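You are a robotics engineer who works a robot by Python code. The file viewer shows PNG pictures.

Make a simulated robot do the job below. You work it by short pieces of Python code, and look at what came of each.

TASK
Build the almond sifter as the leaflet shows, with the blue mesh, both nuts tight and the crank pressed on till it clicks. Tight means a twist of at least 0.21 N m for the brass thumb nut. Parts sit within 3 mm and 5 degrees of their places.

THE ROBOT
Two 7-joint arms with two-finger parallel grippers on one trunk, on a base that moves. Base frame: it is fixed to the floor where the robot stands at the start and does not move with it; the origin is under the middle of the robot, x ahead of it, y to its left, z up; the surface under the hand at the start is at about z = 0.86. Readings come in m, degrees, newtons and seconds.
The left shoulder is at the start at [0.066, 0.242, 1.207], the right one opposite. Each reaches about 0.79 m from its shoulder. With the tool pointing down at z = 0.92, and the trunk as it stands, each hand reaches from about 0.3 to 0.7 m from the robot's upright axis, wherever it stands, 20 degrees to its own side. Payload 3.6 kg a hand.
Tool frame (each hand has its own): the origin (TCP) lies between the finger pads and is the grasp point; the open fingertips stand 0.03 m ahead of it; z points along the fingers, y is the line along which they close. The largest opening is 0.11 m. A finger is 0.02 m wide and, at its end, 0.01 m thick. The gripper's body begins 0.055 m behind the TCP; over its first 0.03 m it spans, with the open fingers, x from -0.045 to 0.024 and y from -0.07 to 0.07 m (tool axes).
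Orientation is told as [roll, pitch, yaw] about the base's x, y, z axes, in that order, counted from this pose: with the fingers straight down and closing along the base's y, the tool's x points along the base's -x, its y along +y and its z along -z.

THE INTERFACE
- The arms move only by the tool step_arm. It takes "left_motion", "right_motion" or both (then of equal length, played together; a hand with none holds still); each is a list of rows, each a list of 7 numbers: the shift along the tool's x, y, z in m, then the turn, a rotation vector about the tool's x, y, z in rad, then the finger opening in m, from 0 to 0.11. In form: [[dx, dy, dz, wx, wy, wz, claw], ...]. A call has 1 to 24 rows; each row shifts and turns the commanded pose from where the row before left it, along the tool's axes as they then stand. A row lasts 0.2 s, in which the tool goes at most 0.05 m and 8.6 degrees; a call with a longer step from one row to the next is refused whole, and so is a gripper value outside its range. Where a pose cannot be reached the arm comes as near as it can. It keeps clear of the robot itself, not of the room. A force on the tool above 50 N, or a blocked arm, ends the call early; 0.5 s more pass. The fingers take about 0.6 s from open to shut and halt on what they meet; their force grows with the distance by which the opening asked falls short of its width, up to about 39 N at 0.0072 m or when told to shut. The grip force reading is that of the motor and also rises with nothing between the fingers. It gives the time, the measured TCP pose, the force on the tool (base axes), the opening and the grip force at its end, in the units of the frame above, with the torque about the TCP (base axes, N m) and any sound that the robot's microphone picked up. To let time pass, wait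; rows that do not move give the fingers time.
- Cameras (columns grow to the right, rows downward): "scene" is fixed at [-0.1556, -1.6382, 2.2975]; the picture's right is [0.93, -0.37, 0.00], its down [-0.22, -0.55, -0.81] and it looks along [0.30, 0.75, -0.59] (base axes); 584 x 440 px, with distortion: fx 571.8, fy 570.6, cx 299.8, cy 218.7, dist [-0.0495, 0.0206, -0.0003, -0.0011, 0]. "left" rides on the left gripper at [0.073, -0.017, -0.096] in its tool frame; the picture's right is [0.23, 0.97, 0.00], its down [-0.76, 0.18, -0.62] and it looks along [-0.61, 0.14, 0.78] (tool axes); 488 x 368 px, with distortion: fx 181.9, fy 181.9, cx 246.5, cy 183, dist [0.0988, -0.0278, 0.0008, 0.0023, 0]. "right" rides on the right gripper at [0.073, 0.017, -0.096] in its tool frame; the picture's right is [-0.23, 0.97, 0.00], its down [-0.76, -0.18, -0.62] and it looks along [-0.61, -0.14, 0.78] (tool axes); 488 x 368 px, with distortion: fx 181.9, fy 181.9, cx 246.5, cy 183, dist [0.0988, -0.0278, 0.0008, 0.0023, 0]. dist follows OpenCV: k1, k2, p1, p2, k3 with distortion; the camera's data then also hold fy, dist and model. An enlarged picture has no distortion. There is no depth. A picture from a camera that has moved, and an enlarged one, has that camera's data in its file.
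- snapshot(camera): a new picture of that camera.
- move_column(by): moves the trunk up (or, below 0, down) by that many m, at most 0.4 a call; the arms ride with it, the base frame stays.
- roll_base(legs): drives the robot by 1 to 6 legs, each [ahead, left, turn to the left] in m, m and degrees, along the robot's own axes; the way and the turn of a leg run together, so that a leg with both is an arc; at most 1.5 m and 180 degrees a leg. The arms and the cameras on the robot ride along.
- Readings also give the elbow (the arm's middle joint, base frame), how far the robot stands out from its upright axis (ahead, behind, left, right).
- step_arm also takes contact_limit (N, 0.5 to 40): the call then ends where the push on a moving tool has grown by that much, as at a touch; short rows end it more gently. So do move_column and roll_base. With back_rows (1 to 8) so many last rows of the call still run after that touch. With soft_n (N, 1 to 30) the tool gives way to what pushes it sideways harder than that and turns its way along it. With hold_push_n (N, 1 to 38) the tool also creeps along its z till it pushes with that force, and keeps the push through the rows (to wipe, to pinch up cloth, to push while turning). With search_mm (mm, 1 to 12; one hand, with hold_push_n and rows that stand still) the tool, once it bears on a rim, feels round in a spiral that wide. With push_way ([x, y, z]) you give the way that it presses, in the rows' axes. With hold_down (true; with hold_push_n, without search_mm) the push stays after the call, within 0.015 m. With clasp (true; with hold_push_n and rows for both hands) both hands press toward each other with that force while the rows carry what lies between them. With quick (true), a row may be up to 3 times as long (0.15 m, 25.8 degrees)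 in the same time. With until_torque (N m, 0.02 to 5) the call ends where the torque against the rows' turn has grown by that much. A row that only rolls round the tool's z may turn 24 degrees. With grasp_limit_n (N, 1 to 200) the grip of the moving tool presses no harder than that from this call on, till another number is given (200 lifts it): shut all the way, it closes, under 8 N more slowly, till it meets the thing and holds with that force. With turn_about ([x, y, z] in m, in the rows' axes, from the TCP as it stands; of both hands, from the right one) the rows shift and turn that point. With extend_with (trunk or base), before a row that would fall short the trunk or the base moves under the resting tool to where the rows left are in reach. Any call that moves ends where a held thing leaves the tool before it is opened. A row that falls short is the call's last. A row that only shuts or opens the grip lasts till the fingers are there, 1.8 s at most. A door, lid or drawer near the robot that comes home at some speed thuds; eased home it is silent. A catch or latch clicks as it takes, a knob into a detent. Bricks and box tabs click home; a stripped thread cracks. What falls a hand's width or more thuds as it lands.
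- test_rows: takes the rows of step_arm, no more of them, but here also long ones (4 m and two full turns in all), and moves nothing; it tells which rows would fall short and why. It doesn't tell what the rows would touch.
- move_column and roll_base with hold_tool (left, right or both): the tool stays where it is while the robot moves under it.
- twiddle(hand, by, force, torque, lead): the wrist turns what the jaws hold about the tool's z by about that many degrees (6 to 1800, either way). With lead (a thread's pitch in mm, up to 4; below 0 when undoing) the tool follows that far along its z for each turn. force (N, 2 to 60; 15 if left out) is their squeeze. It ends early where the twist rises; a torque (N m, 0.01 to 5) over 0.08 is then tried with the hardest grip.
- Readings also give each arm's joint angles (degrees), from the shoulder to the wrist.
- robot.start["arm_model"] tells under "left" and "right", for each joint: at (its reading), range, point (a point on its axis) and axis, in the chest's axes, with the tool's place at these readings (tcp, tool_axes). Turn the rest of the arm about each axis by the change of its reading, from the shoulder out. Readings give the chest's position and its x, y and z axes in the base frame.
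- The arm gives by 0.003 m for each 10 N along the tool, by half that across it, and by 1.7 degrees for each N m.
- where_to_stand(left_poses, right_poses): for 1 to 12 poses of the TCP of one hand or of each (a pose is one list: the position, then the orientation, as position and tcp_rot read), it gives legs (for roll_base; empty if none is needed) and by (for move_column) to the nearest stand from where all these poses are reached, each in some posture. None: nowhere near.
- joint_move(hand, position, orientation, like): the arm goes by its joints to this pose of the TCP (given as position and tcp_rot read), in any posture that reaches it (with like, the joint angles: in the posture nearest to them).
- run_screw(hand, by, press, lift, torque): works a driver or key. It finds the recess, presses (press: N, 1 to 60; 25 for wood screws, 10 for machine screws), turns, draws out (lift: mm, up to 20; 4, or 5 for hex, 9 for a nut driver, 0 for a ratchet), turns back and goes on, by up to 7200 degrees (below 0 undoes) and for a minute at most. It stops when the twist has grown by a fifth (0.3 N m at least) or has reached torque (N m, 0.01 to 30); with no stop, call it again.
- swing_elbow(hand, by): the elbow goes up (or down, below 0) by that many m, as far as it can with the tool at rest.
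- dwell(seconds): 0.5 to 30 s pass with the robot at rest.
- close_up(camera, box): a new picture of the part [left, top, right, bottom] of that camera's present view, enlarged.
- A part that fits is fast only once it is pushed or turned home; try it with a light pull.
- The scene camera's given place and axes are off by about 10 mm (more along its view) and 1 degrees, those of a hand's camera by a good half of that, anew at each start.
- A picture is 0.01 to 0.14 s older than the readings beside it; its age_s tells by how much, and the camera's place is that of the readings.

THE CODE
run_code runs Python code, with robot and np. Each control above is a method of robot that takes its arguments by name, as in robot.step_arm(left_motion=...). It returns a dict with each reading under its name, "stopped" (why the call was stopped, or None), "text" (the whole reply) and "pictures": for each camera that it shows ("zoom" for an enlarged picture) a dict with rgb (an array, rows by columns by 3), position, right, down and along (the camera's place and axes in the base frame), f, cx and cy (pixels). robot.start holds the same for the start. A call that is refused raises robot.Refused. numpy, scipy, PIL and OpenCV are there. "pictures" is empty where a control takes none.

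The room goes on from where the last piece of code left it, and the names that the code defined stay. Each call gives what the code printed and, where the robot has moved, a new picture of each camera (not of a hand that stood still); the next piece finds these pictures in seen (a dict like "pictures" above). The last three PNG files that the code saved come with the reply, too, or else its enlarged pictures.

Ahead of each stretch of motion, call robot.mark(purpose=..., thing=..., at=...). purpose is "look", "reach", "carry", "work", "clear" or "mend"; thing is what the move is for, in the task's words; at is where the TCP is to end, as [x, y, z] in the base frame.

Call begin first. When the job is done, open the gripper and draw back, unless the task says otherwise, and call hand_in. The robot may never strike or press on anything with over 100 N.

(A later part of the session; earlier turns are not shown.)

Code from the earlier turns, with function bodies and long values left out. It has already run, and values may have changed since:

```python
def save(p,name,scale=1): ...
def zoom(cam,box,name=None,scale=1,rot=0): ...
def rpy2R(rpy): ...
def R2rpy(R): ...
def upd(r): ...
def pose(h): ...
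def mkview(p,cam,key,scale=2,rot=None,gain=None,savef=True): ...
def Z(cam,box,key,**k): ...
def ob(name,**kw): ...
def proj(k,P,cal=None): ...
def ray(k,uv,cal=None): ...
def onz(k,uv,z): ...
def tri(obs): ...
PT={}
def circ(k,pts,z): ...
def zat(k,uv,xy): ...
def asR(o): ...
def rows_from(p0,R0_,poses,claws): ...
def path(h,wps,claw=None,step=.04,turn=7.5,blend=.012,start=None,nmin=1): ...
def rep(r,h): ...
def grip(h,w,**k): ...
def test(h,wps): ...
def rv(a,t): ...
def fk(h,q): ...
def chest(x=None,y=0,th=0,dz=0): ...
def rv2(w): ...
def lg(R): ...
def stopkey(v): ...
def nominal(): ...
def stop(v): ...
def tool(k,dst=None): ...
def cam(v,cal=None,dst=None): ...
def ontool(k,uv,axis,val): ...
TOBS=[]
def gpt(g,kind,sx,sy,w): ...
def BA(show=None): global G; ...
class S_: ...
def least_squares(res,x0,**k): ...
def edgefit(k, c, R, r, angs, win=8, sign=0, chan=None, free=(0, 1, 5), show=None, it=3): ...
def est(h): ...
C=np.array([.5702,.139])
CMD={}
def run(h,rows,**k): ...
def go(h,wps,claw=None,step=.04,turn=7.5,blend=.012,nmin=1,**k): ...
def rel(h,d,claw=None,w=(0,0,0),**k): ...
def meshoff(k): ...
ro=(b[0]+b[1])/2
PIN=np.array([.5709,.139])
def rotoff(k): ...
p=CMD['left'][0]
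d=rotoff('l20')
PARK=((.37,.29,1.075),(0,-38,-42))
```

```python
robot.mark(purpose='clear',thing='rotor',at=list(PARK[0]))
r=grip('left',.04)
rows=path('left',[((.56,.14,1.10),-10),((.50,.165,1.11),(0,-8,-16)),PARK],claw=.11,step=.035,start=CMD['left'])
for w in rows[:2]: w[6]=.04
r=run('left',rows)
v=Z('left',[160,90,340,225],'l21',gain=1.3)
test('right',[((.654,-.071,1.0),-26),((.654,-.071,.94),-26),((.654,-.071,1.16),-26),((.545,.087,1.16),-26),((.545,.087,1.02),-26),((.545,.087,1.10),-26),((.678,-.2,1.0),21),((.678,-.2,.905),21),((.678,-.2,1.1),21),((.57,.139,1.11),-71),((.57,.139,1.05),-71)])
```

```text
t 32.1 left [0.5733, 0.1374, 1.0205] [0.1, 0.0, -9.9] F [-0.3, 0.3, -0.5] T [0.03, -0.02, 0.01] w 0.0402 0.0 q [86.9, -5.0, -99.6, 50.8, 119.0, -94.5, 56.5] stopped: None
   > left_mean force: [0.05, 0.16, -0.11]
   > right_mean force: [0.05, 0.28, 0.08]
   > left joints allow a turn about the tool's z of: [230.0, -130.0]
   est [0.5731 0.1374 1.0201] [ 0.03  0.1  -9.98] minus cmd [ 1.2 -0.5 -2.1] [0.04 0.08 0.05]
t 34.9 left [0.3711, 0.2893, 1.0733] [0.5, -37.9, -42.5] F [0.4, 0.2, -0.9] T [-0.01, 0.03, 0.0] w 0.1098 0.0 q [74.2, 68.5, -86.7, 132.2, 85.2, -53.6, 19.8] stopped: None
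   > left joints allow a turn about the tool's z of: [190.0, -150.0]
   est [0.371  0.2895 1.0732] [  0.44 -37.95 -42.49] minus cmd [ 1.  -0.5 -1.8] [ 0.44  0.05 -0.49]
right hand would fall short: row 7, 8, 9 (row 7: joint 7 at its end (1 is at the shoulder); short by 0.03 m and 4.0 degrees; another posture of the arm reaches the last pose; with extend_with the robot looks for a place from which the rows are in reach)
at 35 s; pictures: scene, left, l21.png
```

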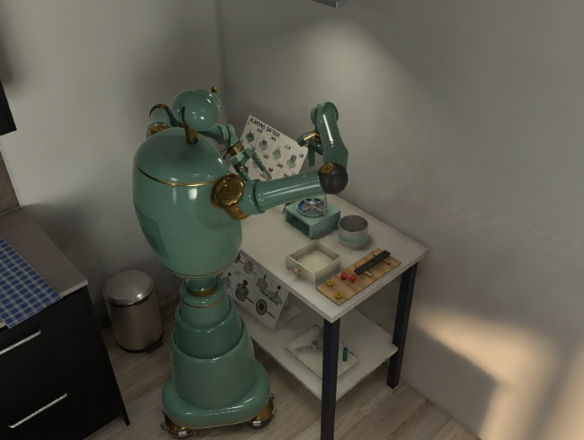

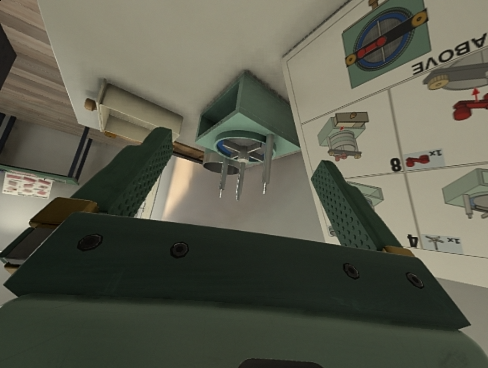

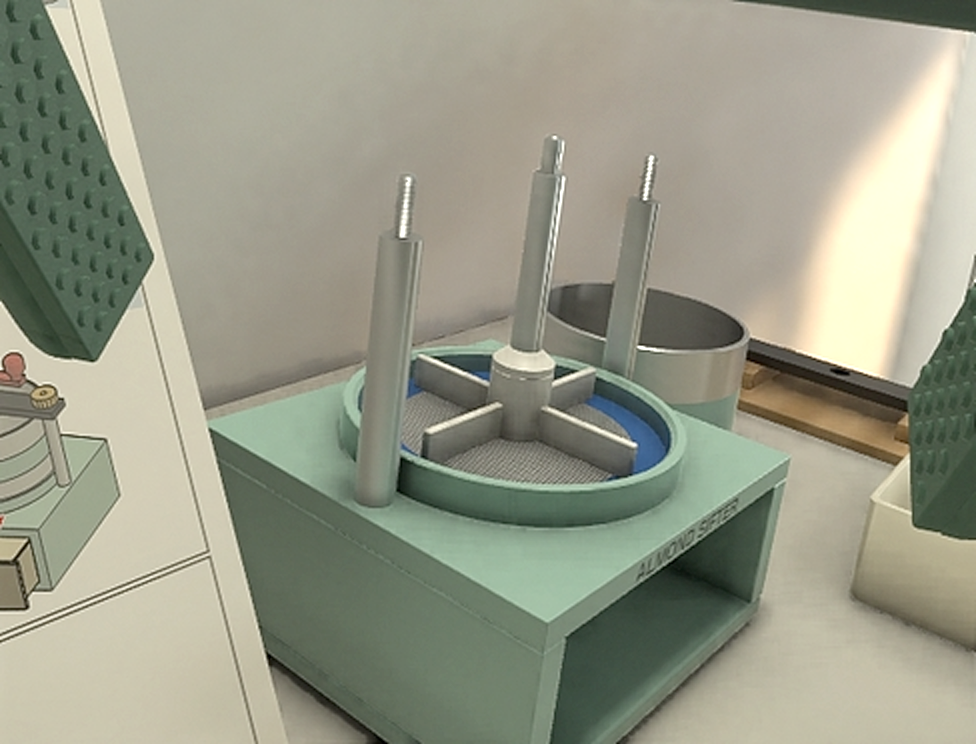

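```python
DC=np.array([.6804,-.0184,0]); g=DC-rpy2R([0,0,-55])@[0,.05775,0]; g2=np.r_[C,0]-rpy2R([0,0,-71])@[0,.05775,0]; print(g,g2)
zz=lambda p,z:np.array([p[0],p[1],z])
test('right',[(zz(g,1.0),-55),(zz(g,.94),-55),(zz(g,1.16),-55),(zz(g2,1.16),-71),(zz(g2,1.02),-71),(zz(g2,1.1),-71),((.678,-.2,1.0),-159),((.678,-.2,.905),-159),((.678,-.2,1.1),-159),((.57,.139,1.11),-71),((.57,.139,1.05),-71)])
robot.mark(purpose='reach',thing='drum',at=list(zz(g,.94)))
r=go('right',[(zz(g,1.04),-55),(zz(g,.99),-55)],claw=.03,blend=.02)
v=Z('right',[190,30,430,210],'r22')
v=Z('right',[20,0,220,150],'r23')
v=Z('scene',[290,165,390,255],'s22',gain=1.6)
```

```text
[ 0.6331 -0.0515  0.    ] [0.5156 0.1202 0.    ]
every row is in reach
t 38.4 right [0.635, -0.0528, 0.9914] [0.1, -0.2, -55.2] F [0.4, 0.5, -0.2] T [-0.03, 0.04, 0.0] w 0.0299 0.1 q [82.2, 36.6, -95.1, 78.6, -124.1, 91.5, -90.6] stopped: None
   > right joints allow a turn about the tool's z of: [280.0, -80.0]
   est [ 0.635  -0.0533  0.9918] [  0.07  -0.16 -55.23] minus cmd [ 1.9 -1.8  1.8] [ 0.07 -0.16 -0.23]
at 38 s; pictures: scene, right, r22.png, r23.png, s22.png
```

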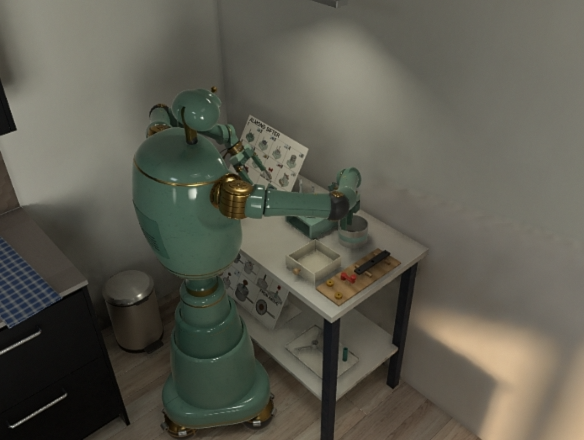

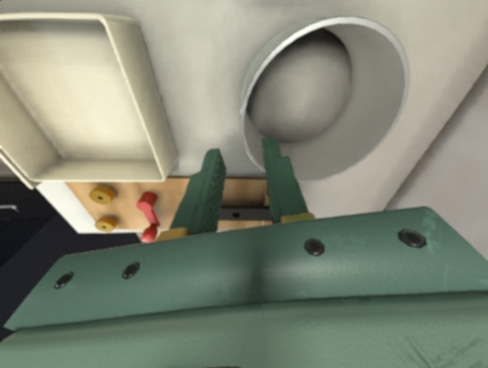

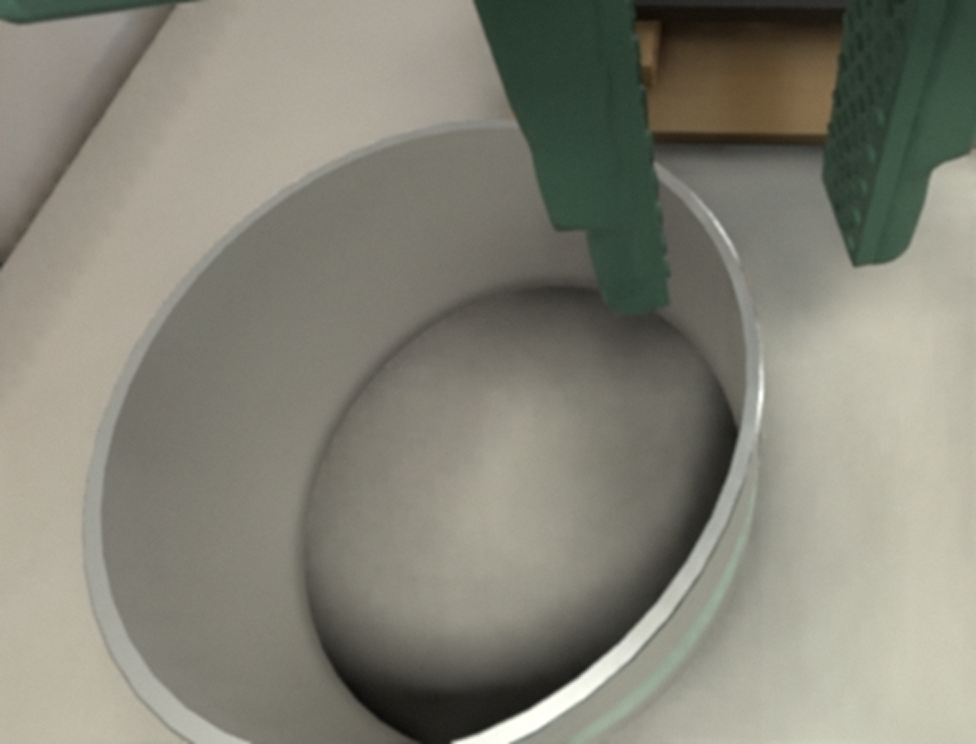

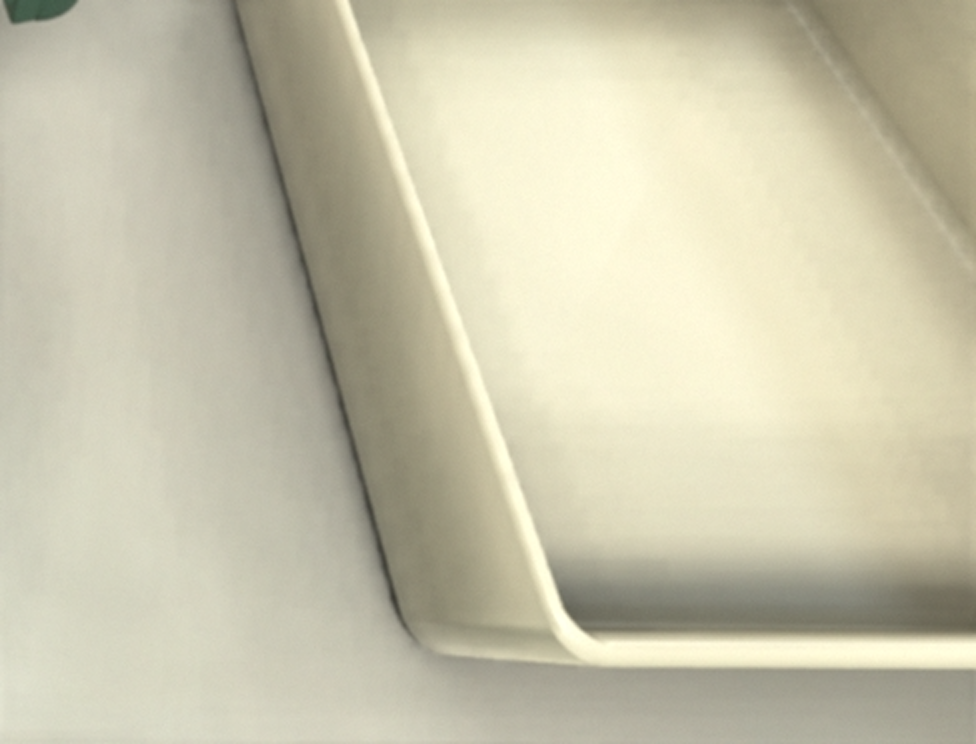

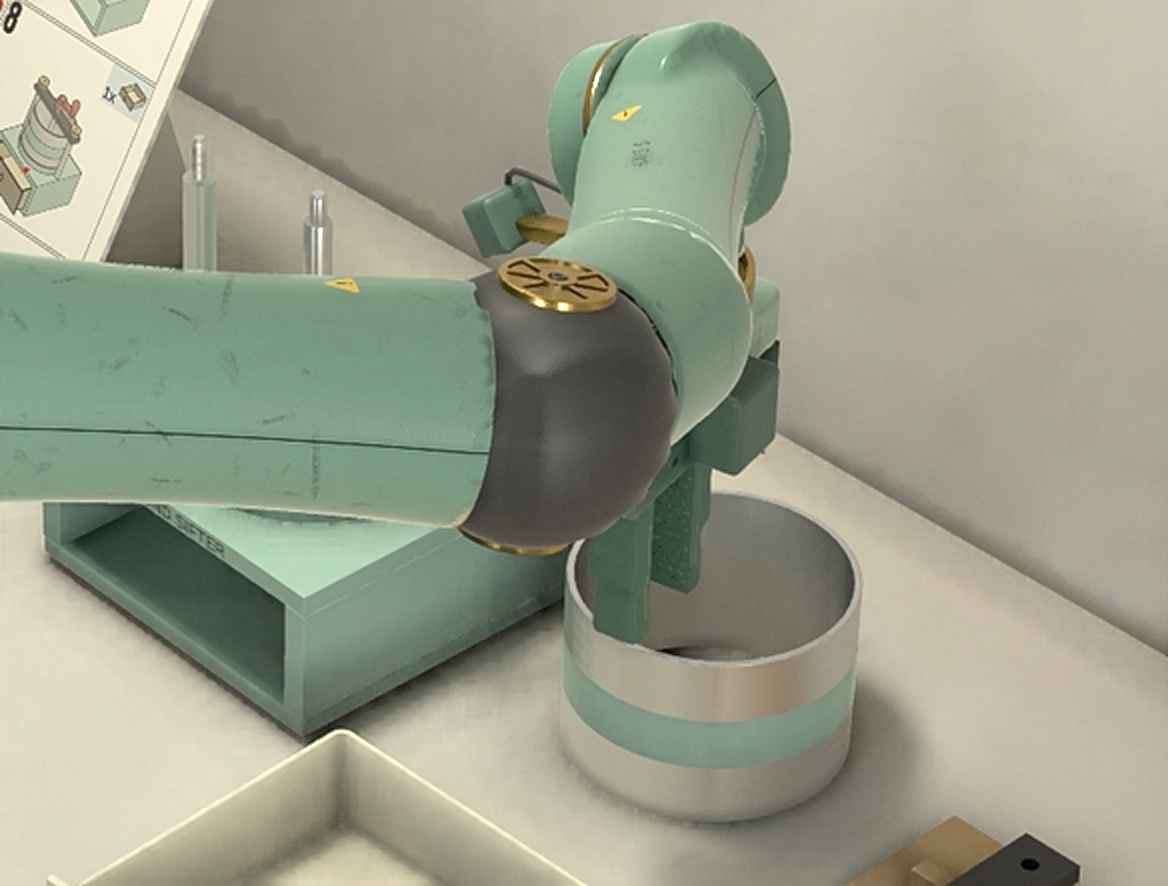

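```python
v=Z('left',[160,120,300,230],'l22',gain=1.3)
print(edgefit('r22',np.array([.6804,-.0184,.94]),np.eye(3),.0565,list(range(-60,100,3))+list(range(140,260,3)),win=10,sign=1,chan=[1,1,1],free=(0,1,2)))
tp,tR=tool('fl1')
for uv in[(176,352),(198,292),(210,394),(268,400),(295,335)]:
    o,d=ray('s10',uv);o=tR.T@(o-tp);d=tR.T@d; print([ (o+d*(y-o[1])/d[1]).round(3) for y in(-.005,-.02,-.035)])
tp,tR=est('right'); print(tR.T@(PT['pRt']-zz(g,.94)))
```

```text
(array([ 0.6825, -0.0181,  0.9403]), np.float64(0.0565), array([0., 0.]), 0.28)
[array([ 0.091, -0.005, -0.11 ]), array([ 0.102, -0.02 , -0.118]), array([ 0.112, -0.035, -0.126])]
[array([ 0.083, -0.005, -0.126]), array([ 0.093, -0.02 , -0.134]), array([ 0.103, -0.035, -0.141])]
[array([ 0.08 , -0.005, -0.094]), array([ 0.091, -0.02 , -0.102]), array([ 0.101, -0.035, -0.11 ])]
[array([ 0.06 , -0.005, -0.086]), array([ 0.071, -0.02 , -0.094]), array([ 0.081, -0.035, -0.103])]
[array([ 0.05 , -0.005, -0.103]), array([ 0.06 , -0.02 , -0.111]), array([ 0.071, -0.035, -0.119])]
[ 0.1213  0.0374 -0.1063]
at 38 s; pictures: l22.png
```

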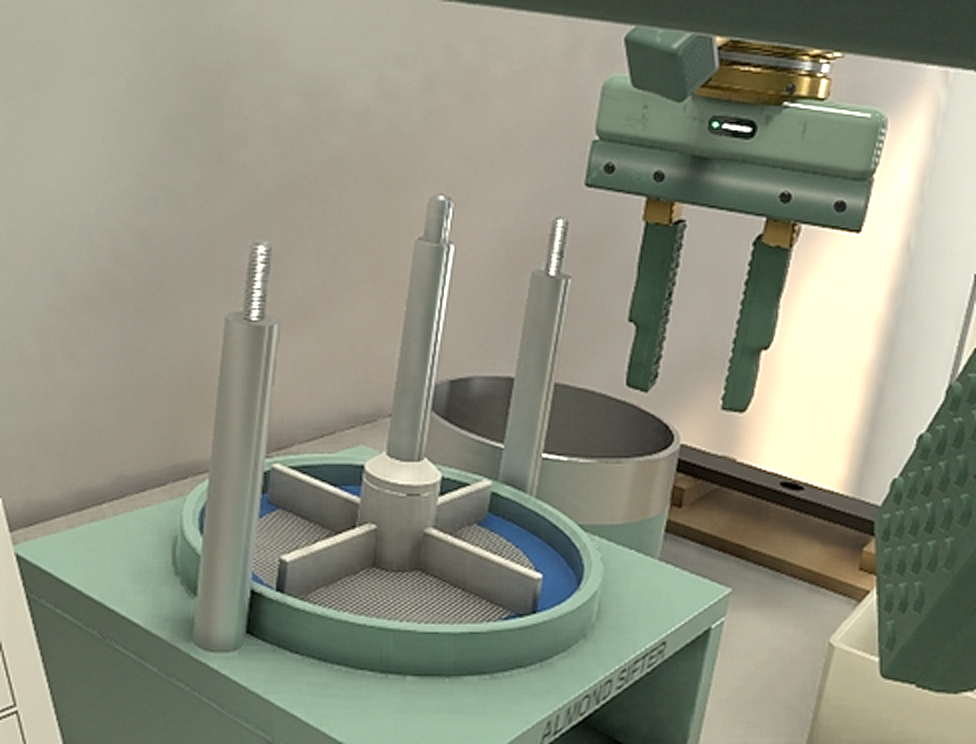

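```python
ob('pLt',l22=(262,243),s22=(198,137));ob('pLs',l22=(253,319));ob('pRt',l22=(561,218));ob('pRs',l22=(553,274));ob('hFR',l22=(731,590),l21=(790,458));ob('hFL',l21=(549,624));ob('hBR',l22=(360,446))
for kind,sx,sy,uv in[('o',1,1,(609,167)),('i',1,1,(658,176)),('i',1,-1,(786,197)),('o',1,-1,(840,205))]: TOBS.append(('l22','r22',kind,sx,sy,.0299,np.array(uv,float)))
for kind,sx,sy,uv in[('t',1,-1,(855,266)),('t',-1,-1,(823,178))]: TOBS.append(('r22','r22',kind,sx,sy,.0299,np.array(uv,float)))
BA(show=['pLs','pRs','pLt','pRt','hFR','hFL','hBR'])
o=edgefit('r22',np.array([.6804,-.0184,.94]),np.eye(3),.0565,list(range(-60,100,3))+list(range(140,260,3)),win=10,sign=1,chan=[1,1,1],free=(0,1,2));print(o)
g=(o[0]+DC)/2-rpy2R([0,0,-55])@[0,.0575,0]
r=go('right',[(zz(g,.94),-55)],claw=.022,step=.02)
r=grip('right',0.0)
v=Z('right',[215,10,488,230],'r24')
v=Z('left',[160,120,300,230],'l24',gain=1.3)
```

```text
scene [-1.6 -3.4  0.2] [-0.09 -0.73 -0.08] sd [2.5 2.8 2.3] [0.07 0.06 0.05]
left [1.3 1.9 4.5] [0.83 0.08 0.54] sd [0.1 0.5 0.7] [0.07 0.06 0.05]
right [-2.4 -0.6  7.9] [ 0.25 -0.44 -0.47] sd [0.2 0.5 0.7] [0.08 0.07 0.06]
G [ 0.0094  0.0009  0.03    0.0231  0.0252  0.046  -0.064 ] cost 164.6642613233845 284
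tool res [0.5, 2.2, 0.3, 0.2, 1.7, 1.6, 1.0, 1.1, 1.9, 1.4, 1.7, 1.8, 0.6, 0.8, 0.9, 1.9, 1.4, 1.0, 0.7, 1.4, 0.5, 1.9, 0.9, 1.3, 0.6, 0.6, 0.8, 1.0, 1.4, 0.9, 0.7, 1.5, 0.6, 1.8, 1.5]
l16 [ 0.  -0.2  0. ] [-0.03 -0.   -0.02]
l21 [0.2 0.1 0.2] [-0.04 -0.06  0.  ]
l22 [0.1 0.2 0.1] [0.02 0.02 0.01]
l9 [-0.3 -0.1 -0. ] [-0.01  0.03 -0.03]
r3 [0.3 0.1 0. ] [0.14 0.02 0.  ]
r22 [-0.2 -0.2 -0. ] [ 0.01 -0.01  0.01]
pRt [0.5946 0.0697 1.0452] [0.3 0.3 0.8] {'s2': 3.0, 'r2': 1.3, 'l2': 1.0, 'l5': 0.8, 'l6': 1.4, 'l22': 0.5}
pRs [0.5945 0.0697 1.0255] [0.3 0.3 0.8] {'s2': 1.0, 'r2': 1.7, 'l2': 2.3, 'l5': 0.5, 'l6': 0.4, 's9': 1.1, 'l15': 1.0, 'l22': 0.5}
hBR [0.6732 0.0854 0.9349] [0.5 0.4 0.8] {'s2': 1.3, 'l2': 0.3, 's9': 1.6, 'r5': 1.1, 'l5': 0.7, 'l6': 1.0, 'l22': 3.4}
hFR [0.5235 0.0333 0.9348] [0.3 0.3 0.8] {'r2': 3.7, 'l2': 0.6, 's9': 1.4, 'r5': 1.6, 'l5': 1.3, 'l6': 0.9, 'l11': 1.2, 'l15': 0.5, 'l22': 1.4, 'l21': 1.6}
hFL [0.4679 0.1927 0.935 ] [0.4 0.3 0.8] {'s3': 1.8, 'l2': 0.9, 's9': 2.1, 'r5': 2.1, 'l5': 1.5, 'l21': 1.5}
pLt [0.5462 0.2089 1.0452] [0.3 0.3 0.8] {'l2': 1.4, 'r5': 1.4, 'l5': 1.7, 'l11': 2.1, 'l22': 1.5, 's22': 1.6}
pLs [0.5461 0.209  1.0255] [0.3 0.3 0.8] {'l2': 1.2, 'r5': 0.7, 'l5': 0.6, 'l11': 1.3, 'l15': 0.3, 'l22': 0.8}
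(array([ 0.6823, -0.0183,  0.9396]), np.float64(0.0565), array([0., 0.]), 0.25)
t 39.6 right [0.6342, -0.052, 0.9407] [-0.1, -0.1, -55.2] F [0.2, -0.9, 0.2] T [-0.01, -0.03, 0.03] w 0.0218 0.0 q [76.7, 33.8, -95.3, 73.2, -124.5, 85.7, -90.0] stopped: None
   > right joints allow a turn about the tool's z of: [280.0, -80.0]
   est [ 0.6341 -0.0528  0.9407] [ -0.05  -0.08 -55.2 ] minus cmd [-0.2 -1.5  0.7] [-0.05 -0.08 -0.2 ]
t 40.2 right [0.6339, -0.0514, 0.9417] [0.0, -0.1, -55.2] F [-0.5, 0.3, -0.5] T [0.06, 0.05, 0.03] w 0.0031 39.2 q [76.7, 33.8, -95.3, 73.1, -124.5, 85.7, -90.1] stopped: None
   > left_mean force: [0.16, -0.2, 0.32]
   > right_mean force: [0.01, -0.32, 0.03]
   > right joints allow a turn about the tool's z of: [280.0, -80.0]
   est [ 0.6343 -0.0518  0.9421] [  0.    -0.11 -55.19] minus cmd [ 0.1 -0.1  2. ] [ 0.01 -0.08 -0.14]
at 40 s; pictures: scene, right, r24.png, l24.png
```

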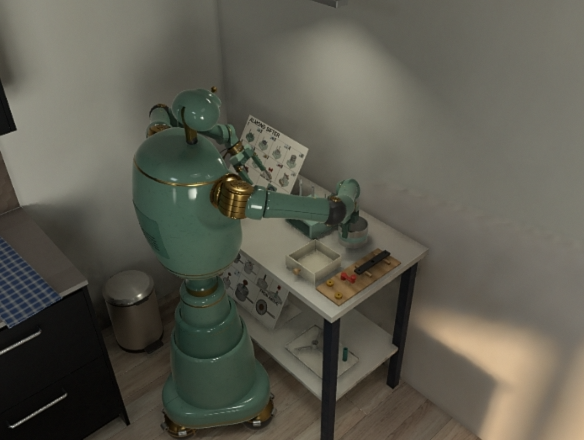

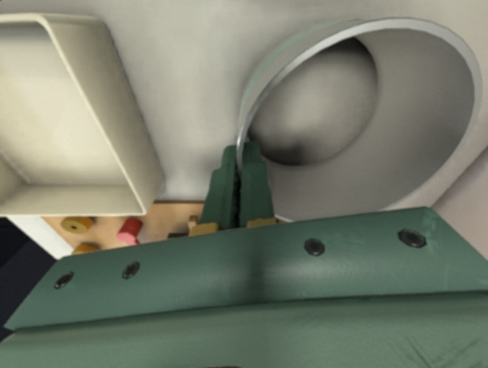

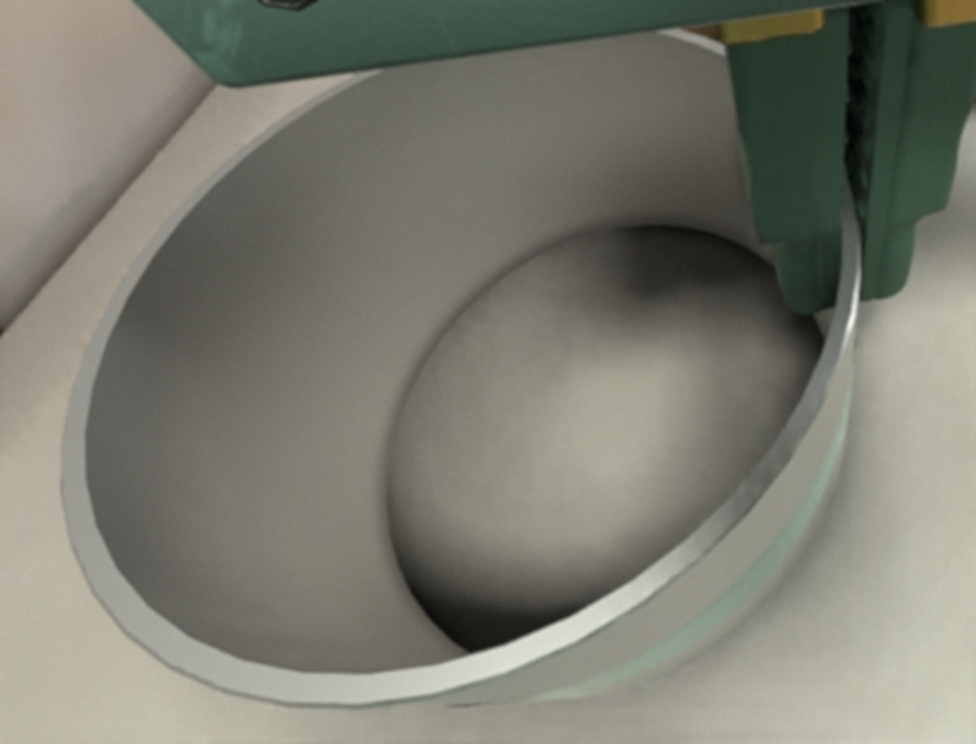

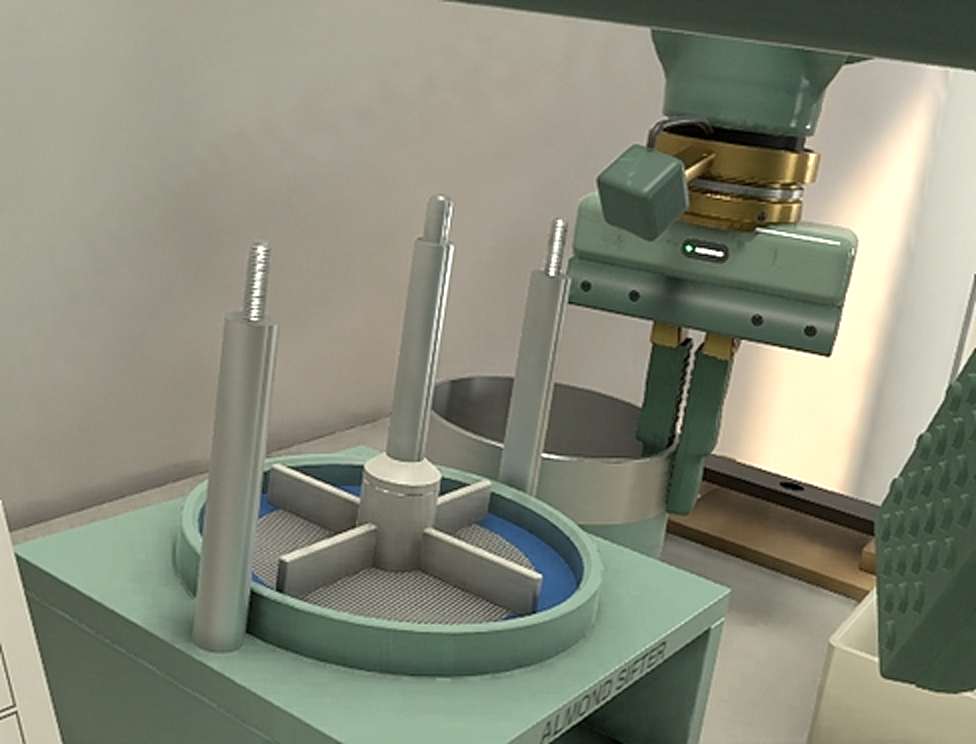

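```python
def drumin(k,free=(0,1,2,3,4)):
    tp,tR=tool(k); o=edgefit(k,tp+tR@[0,.0577,.002],tR,.0565,list(range(-60,135,3)),win=14,sign=1,chan=[1,1,1],free=free); print(k,tR.T@(o[0]-tp),o); return o
o=drumin('r24'); print(edgefit('l24',np.array([.6804,-.0184,.9393]),np.eye(3),.0565,list(range(0,360,3)),win=5,sign=1,chan=[1,1,1],free=(0,1,2)))
robot.mark(purpose='carry',thing='drum',at=list(zz(g2,1.022)))
r=go('right',[(zz(g,1.165),-55),(zz(g2,1.165),-71),(zz(g2,1.145),-71)],step=.032,blend=.018)
v=Z('right',[215,10,488,230],'r25'); o=drumin('r25')
v=Z('left',[160,120,300,230],'l25',gain=1.3)
v=Z('scene',[270,150,370,240],'s25',gain=1.6)
```

```text
r24 [-0.0003  0.0577  0.0018] (array([ 0.6818, -0.0191,  0.9403]), np.float64(0.0565), array([-0.11,  0.35]), 0.24)
(array([ 0.6804, -0.0175,  0.9401]), np.float64(0.0565), array([0., 0.]), 0.31)
t 43.8 right [0.5163, 0.1202, 1.1456] [0.0, 0.3, -70.7] F [0.1, -0.6, -2.0] T [-0.02, 0.1, 0.01] w 0.0031 38.7 q [95.5, 15.5, -87.8, 86.9, -125.3, 113.3, -56.8] stopped: None
   > right joints allow a turn about the tool's z of: [250.0, -120.0]
   est [0.5162 0.1198 1.1455] [ -0.01   0.25 -70.78] minus cmd [ 0.6 -0.4  0.5] [-0.01  0.25  0.22]
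r25 [-0.0004  0.0577  0.0017] (array([0.5708, 0.1384, 1.1438]), np.float64(0.0565), array([0.2 , 0.32]), 0.26)
at 44 s; pictures: scene, right, r25.png, l25.png, s25.png
```

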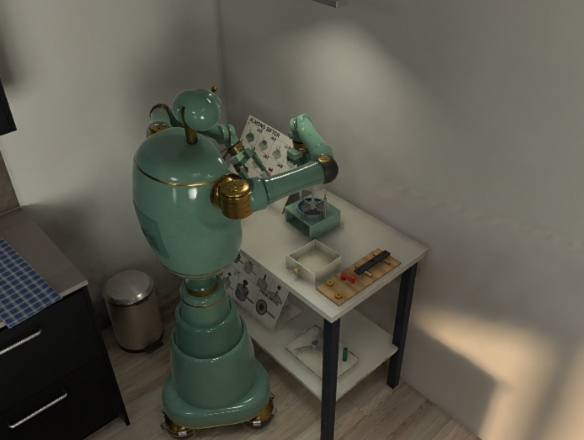

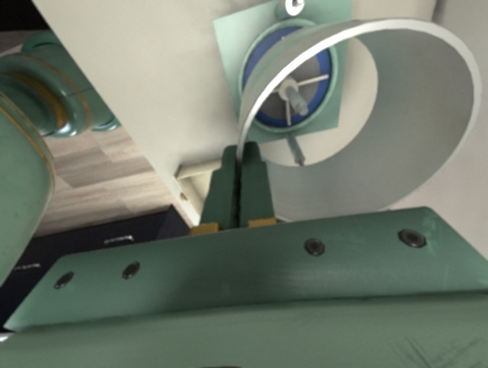

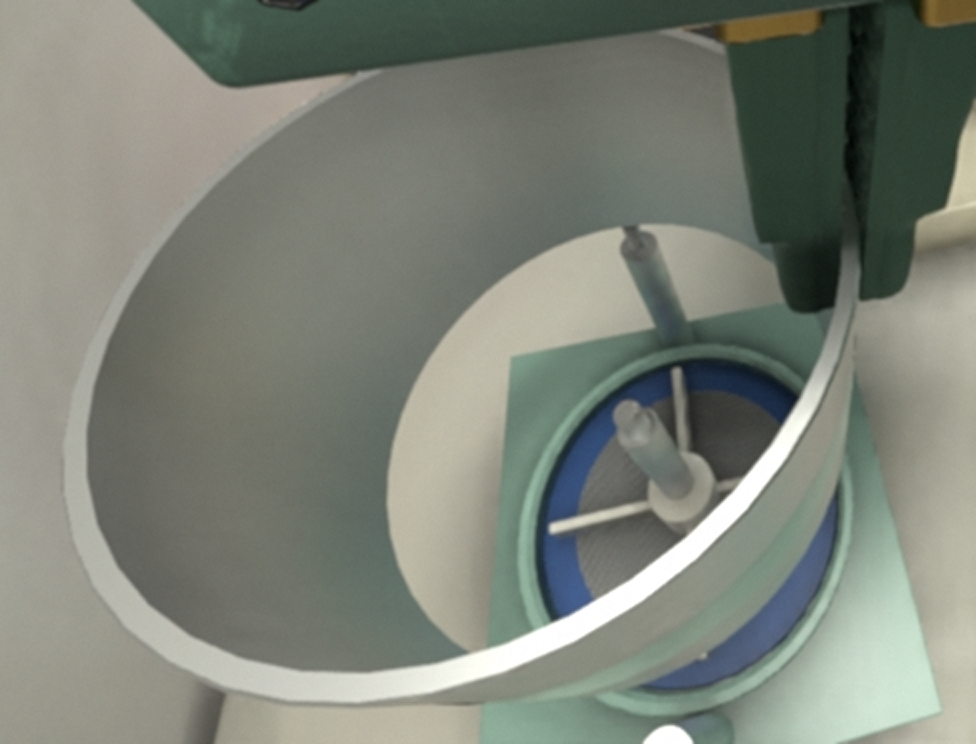

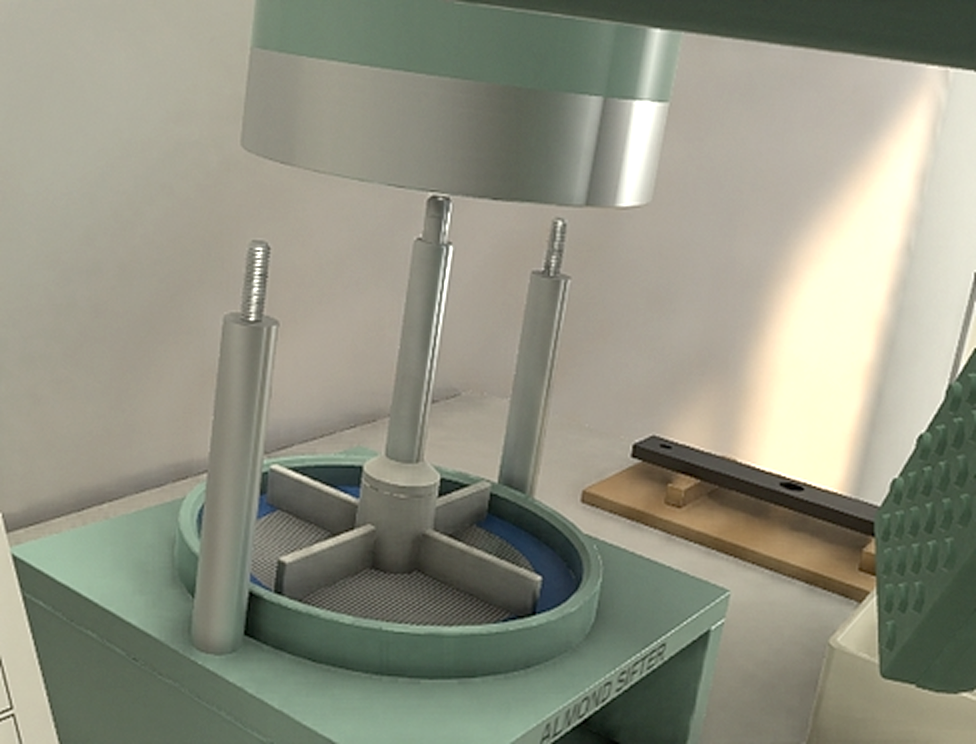

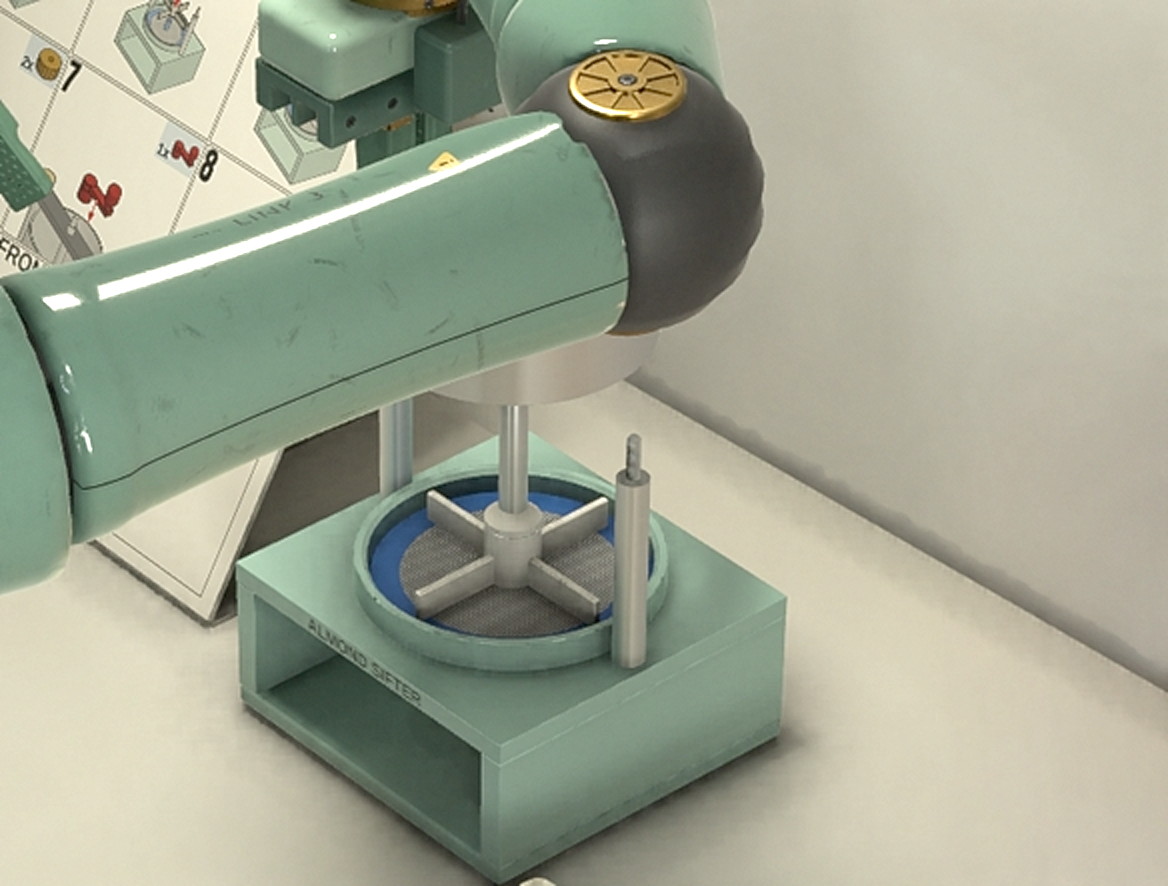

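```python
ob('hBR',r25=(511,357));ob('hFL',r25=(941,711));ob('pRs',r25=(639,246));ob('brF',l25=(665,446));ob('brM',l25=(792,486));ob('bdFL',l25=(582,493))
r=rel('right',[-.0004,.0004,-.104],step=.018)
v=Z('right',[170,0,420,190],'r26')
v=Z('left',[180,115,300,205],'l26',gain=1.3)
v=Z('scene',[275,175,350,232],'s26',gain=1.6)
```

```text
t 45.7 right [0.5153, 0.1194, 1.0406] [0.1, 0.3, -70.7] F [-0.4, 0.1, -2.8] T [-0.02, 0.09, 0.0] w 0.0031 39.1 q [84.6, 15.0, -91.9, 85.5, -130.2, 102.6, -52.0] stopped: None
   > right joints allow a turn about the tool's z of: [240.0, -130.0]
   est [0.515  0.119  1.0405] [  0.03   0.31 -70.76] minus cmd [-0.3 -1.5 -0.6] [0.04 0.24 0.19]
at 46 s; pictures: scene, right, r26.png, l26.png, s26.png
```

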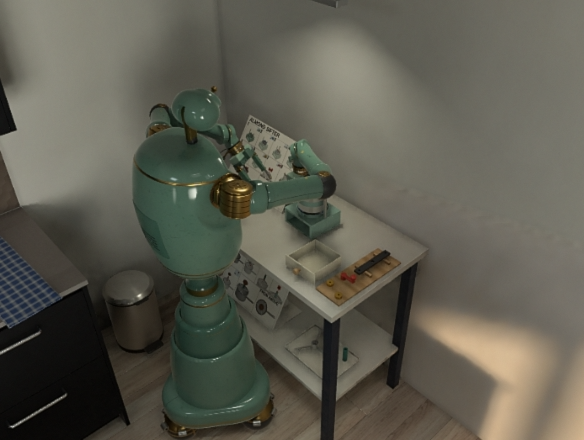

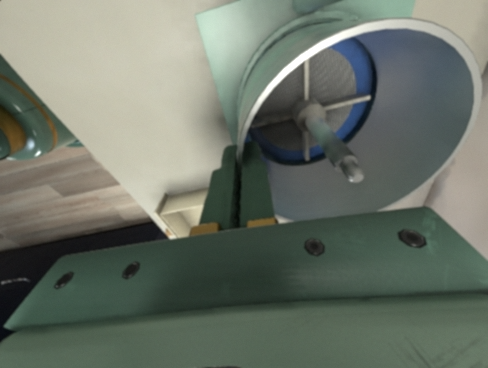

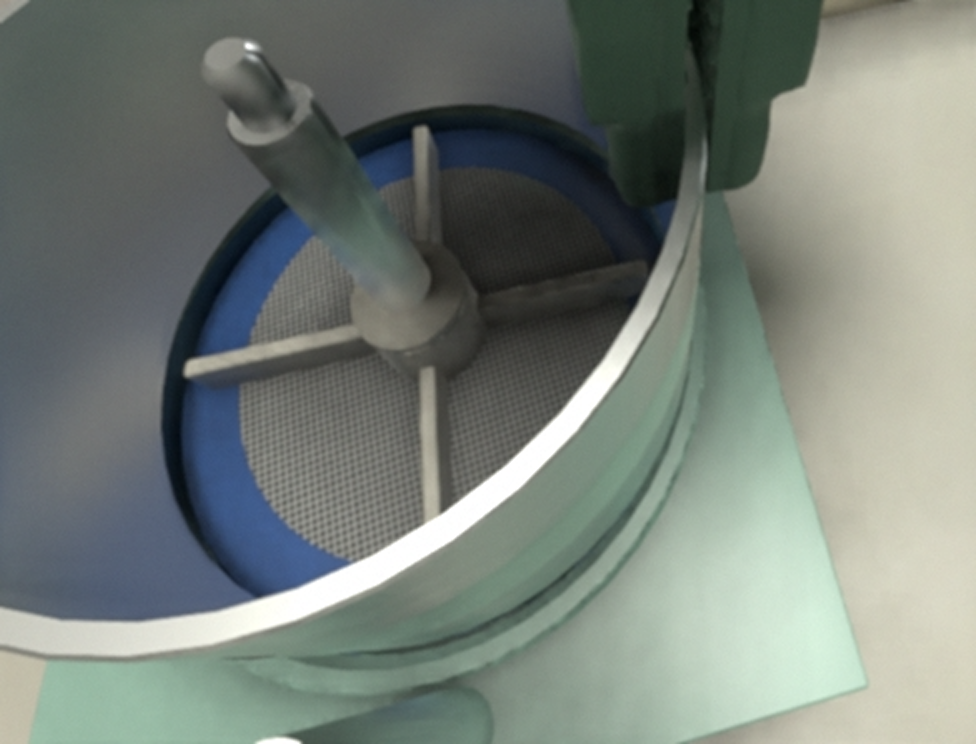

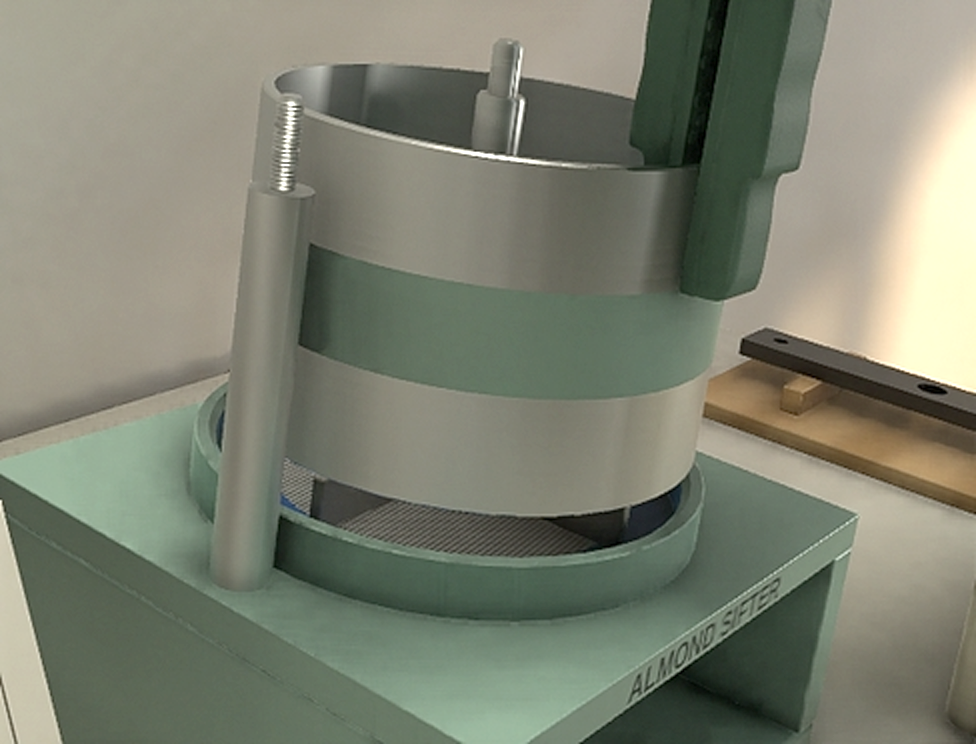

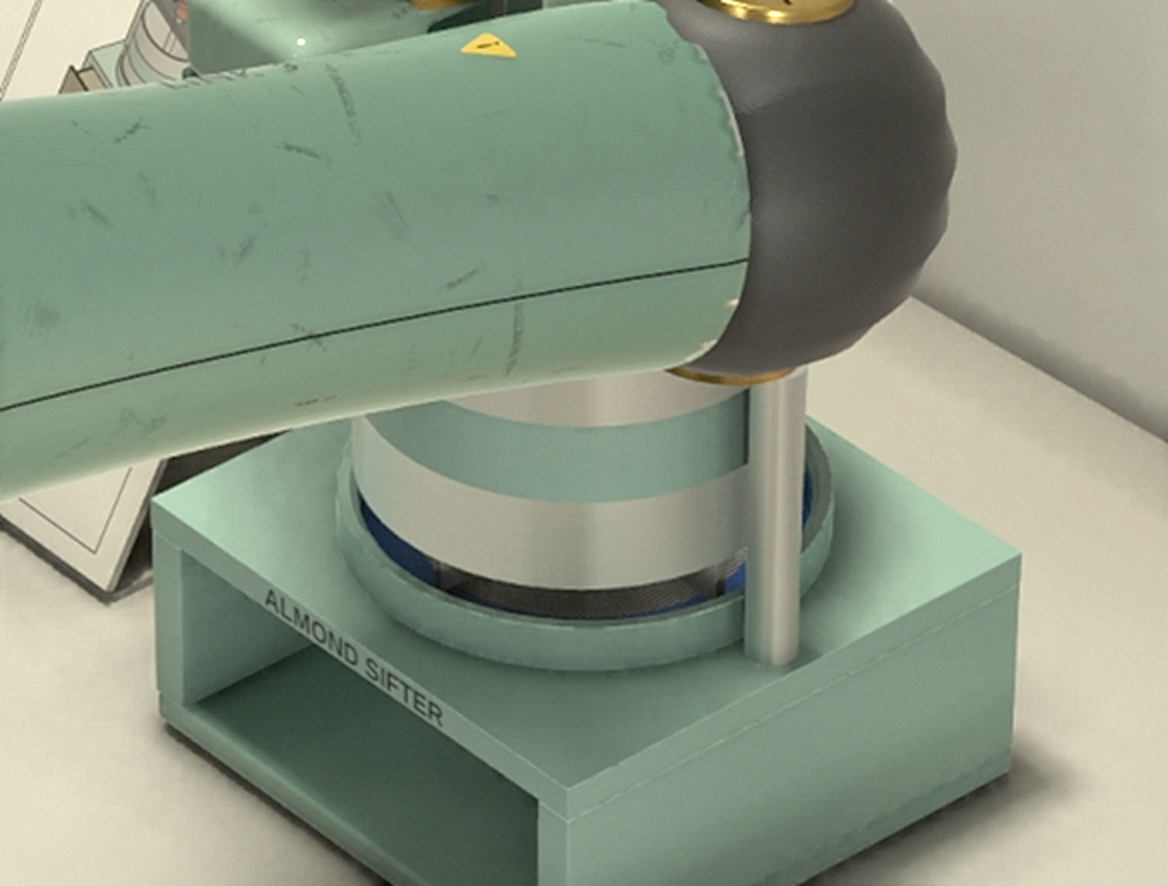

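```python
ob('hFL',r26=(867,686)); ob('hFR',l26=(858,517)); ob('pLt',l26=(291,98)); ob('pLs',l26=(282,189)); ob('brF',l26=(781,341)); ob('brM',l26=(933,388)); ob('rt2',l26=(509,40),r26=(224,64),r25=(626,413),s22=(318,193),l22=(442,196))
BA(show=['pLs','pRs','rt2','hFL','brM','brF','brN'])
tp,tR=tool('r26')
b=edgefit('r26',tp+tR@[0,.0577,.0817],tR,.0565,list(range(45,200,3)),win=10,sign=1,chan=[1,1,1],free=(0,1),show='fit.png');print(b)
m=edgefit('r26',np.r_[C,.940],tR,.0468,list(range(35,80,3))+list(range(105,140,3))+list(range(190,230,3)),win=10,sign=1,chan=[-1,0,1],free=(0,1));print(m)
print(edgefit('l26',b[0],np.eye(3),.059,list(range(115,210,3)),win=6,sign=-1,chan=[1,1,1],free=(0,1,2)))
print(edgefit('s26',b[0],np.eye(3),.059,list(range(175,290,3)),win=8,sign=-1,chan=[1,1,1],free=(0,1)))
```

```text
scene [-2.3 -2.9 -1.2] [-0.08 -0.71 -0.11] sd [2.4 2.7 2.2] [0.07 0.06 0.05]
left [1.4 1.9 4.6] [0.84 0.1  0.54] sd [0.1 0.5 0.7] [0.06 0.05 0.05]
right [-2.5 -0.5  8. ] [ 0.26 -0.41 -0.46] sd [0.2 0.5 0.7] [0.07 0.06 0.06]
G [ 0.0093  0.0008  0.0298  0.0231  0.0252  0.0458 -0.0639] cost 183.4999982738404 315
tool res [0.5, 2.3, 0.4, 0.3, 2.0, 1.9, 0.9, 1.0, 1.9, 1.5, 1.7, 1.7, 0.6, 0.7, 0.8, 1.9, 1.3, 0.7, 1.0, 1.4, 0.3, 2.0, 1.0, 1.0, 0.5, 0.7, 0.7, 0.9, 1.8, 0.3, 0.7, 1.4, 0.5, 2.4, 1.9]
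l26 [-0.1 -0.1  0. ] [ 0.03  0.04 -0.08]
l9 [-0.3 -0.1 -0.1] [-0.    0.03 -0.03]
r3 [0.3 0.1 0. ] [ 0.15 -0.    0.02]
r22 [-0.1 -0.1 -0.1] [ 0.01 -0.01  0.  ]
r25 [-0.1 -0.1 -0.1] [-0.05  0.03 -0.03]
r26 [-0.6 -0.   0.2] [ 0.09  0.01 -0.05]
brN [ 0.61   -0.2263  0.8874] [0.5 0.5 0.8] {'s1': 0.6, 'r1': 0.9, 'l1': 0.6, 'r4': 0.1}
brM [ 0.6789 -0.1994  0.8874] [0.5 0.5 0.8] {'s1': 0.3, 'r1': 0.8, 'l1': 1.8, 'r4': 0.8, 'l6': 0.0, 'l25': 0.9, 'l26': 1.3}
brF [ 0.7478 -0.1727  0.8874] [0.6 0.5 0.8] {'s1': 0.2, 'r1': 0.1, 'r4': 0.7, 'l6': 0.2, 'l25': 0.5, 'l26': 0.4}
pRs [0.595  0.0697 1.0253] [0.3 0.2 0.7] {'s2': 0.9, 'r2': 1.7, 'l2': 2.4, 'l5': 0.5, 'l6': 0.4, 's9': 1.0, 'l15': 1.2, 'l22': 0.5, 'r25': 0.3}
hFL [0.4683 0.1925 0.9348] [0.3 0.3 0.7] {'s3': 2.0, 'l2': 1.2, 's9': 2.4, 'r5': 2.3, 'l5': 1.2, 'l21': 1.6, 'r25': 0.4, 'r26': 1.3}
pLs [0.5465 0.2091 1.0253] [0.3 0.3 0.7] {'l2': 1.3, 'r5': 0.5, 'l5': 0.8, 'l11': 1.3, 'l15': 0.4, 'l22': 0.6, 'l26': 0.1}
rt2 [0.5713 0.1385 1.0546] [0.4 0.3 0.8] {'l26': 0.9, 'r26': 1.2, 'r25': 0.6, 's22': 0.3, 'l22': 1.3}
(array([0.5686, 0.1384, 0.959 ]), np.float64(0.0565), array([0., 0.]), 0.5)
(array([0.5715, 0.1381, 0.94  ]), np.float64(0.0468), array([0., 0.]), 0.24)
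(array([0.5664, 0.1399, 0.9601]), np.float64(0.059), array([0., 0.]), 0.27)
(array([0.568 , 0.1371, 0.959 ]), np.float64(0.059), array([0., 0.]), 0.26)
at 46 s; pictures: fit.png
```

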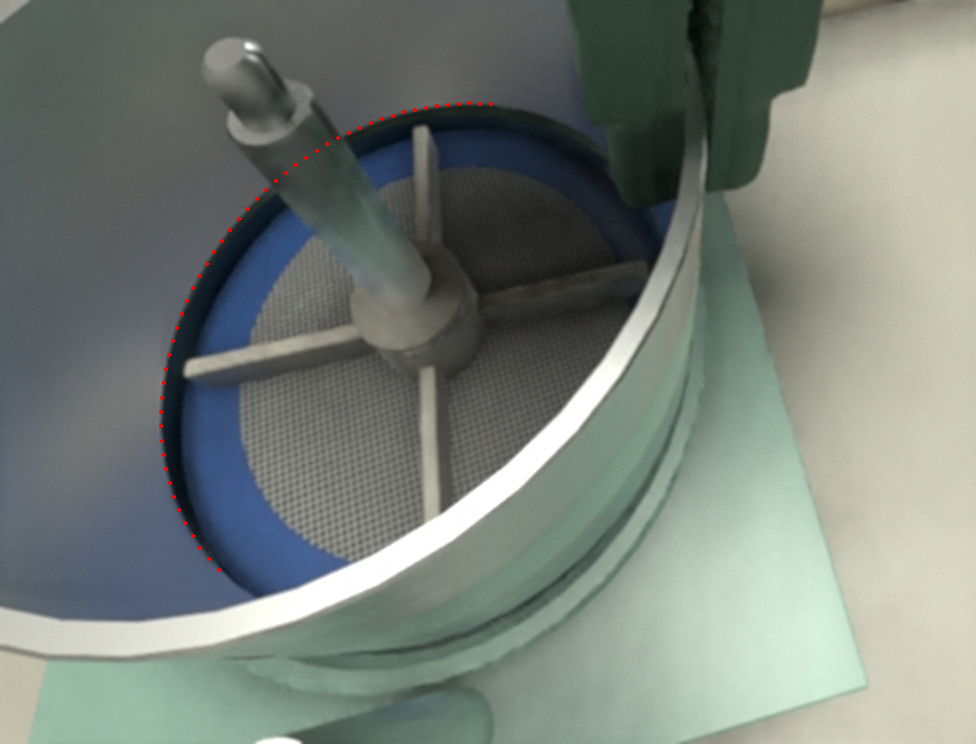

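```python
p,R=CMD['right']; R=rv2(np.radians([0,-.3,0]))@R
r=go('right',[(p+[.0021,.0007,-.002],R),(p+[.0021,.0007,-.023],R)],step=.002,blend=0,contact_limit=5)
v=Z('left',[180,115,300,205],'l27',gain=1.3)
v=Z('scene',[275,175,350,232],'s27',gain=1.6)
```

```text
t 48.1 right [0.517, 0.1217, 1.0291] [0.3, -0.1, -70.7] F [-1.5, -1.0, -0.2] T [-0.02, 0.03, 0.02] w 0.003 38.9 q [83.5, 14.4, -92.5, 84.3, -130.9, 101.3, -51.9] stopped: stopped in row 10 (right hand): the force on the tool changed by as much as was asked; the commanded pose now lies on the row's line, as far along as the tool got
   > right joints allow a turn about the tool's z of: [240.0, -130.0]
   > stopped in row 10 (right hand): the force on the tool changed by as much as was asked; the commanded pose now lies on the row's line, as far along as the tool got
   est [0.5169 0.1204 1.0294] [  0.34  -0.09 -70.77] minus cmd [-0.4 -0.4 11.4] [ 0.05 -0.11  0.13]
at 48 s; pictures: scene, right, l27.png, s27.png
```

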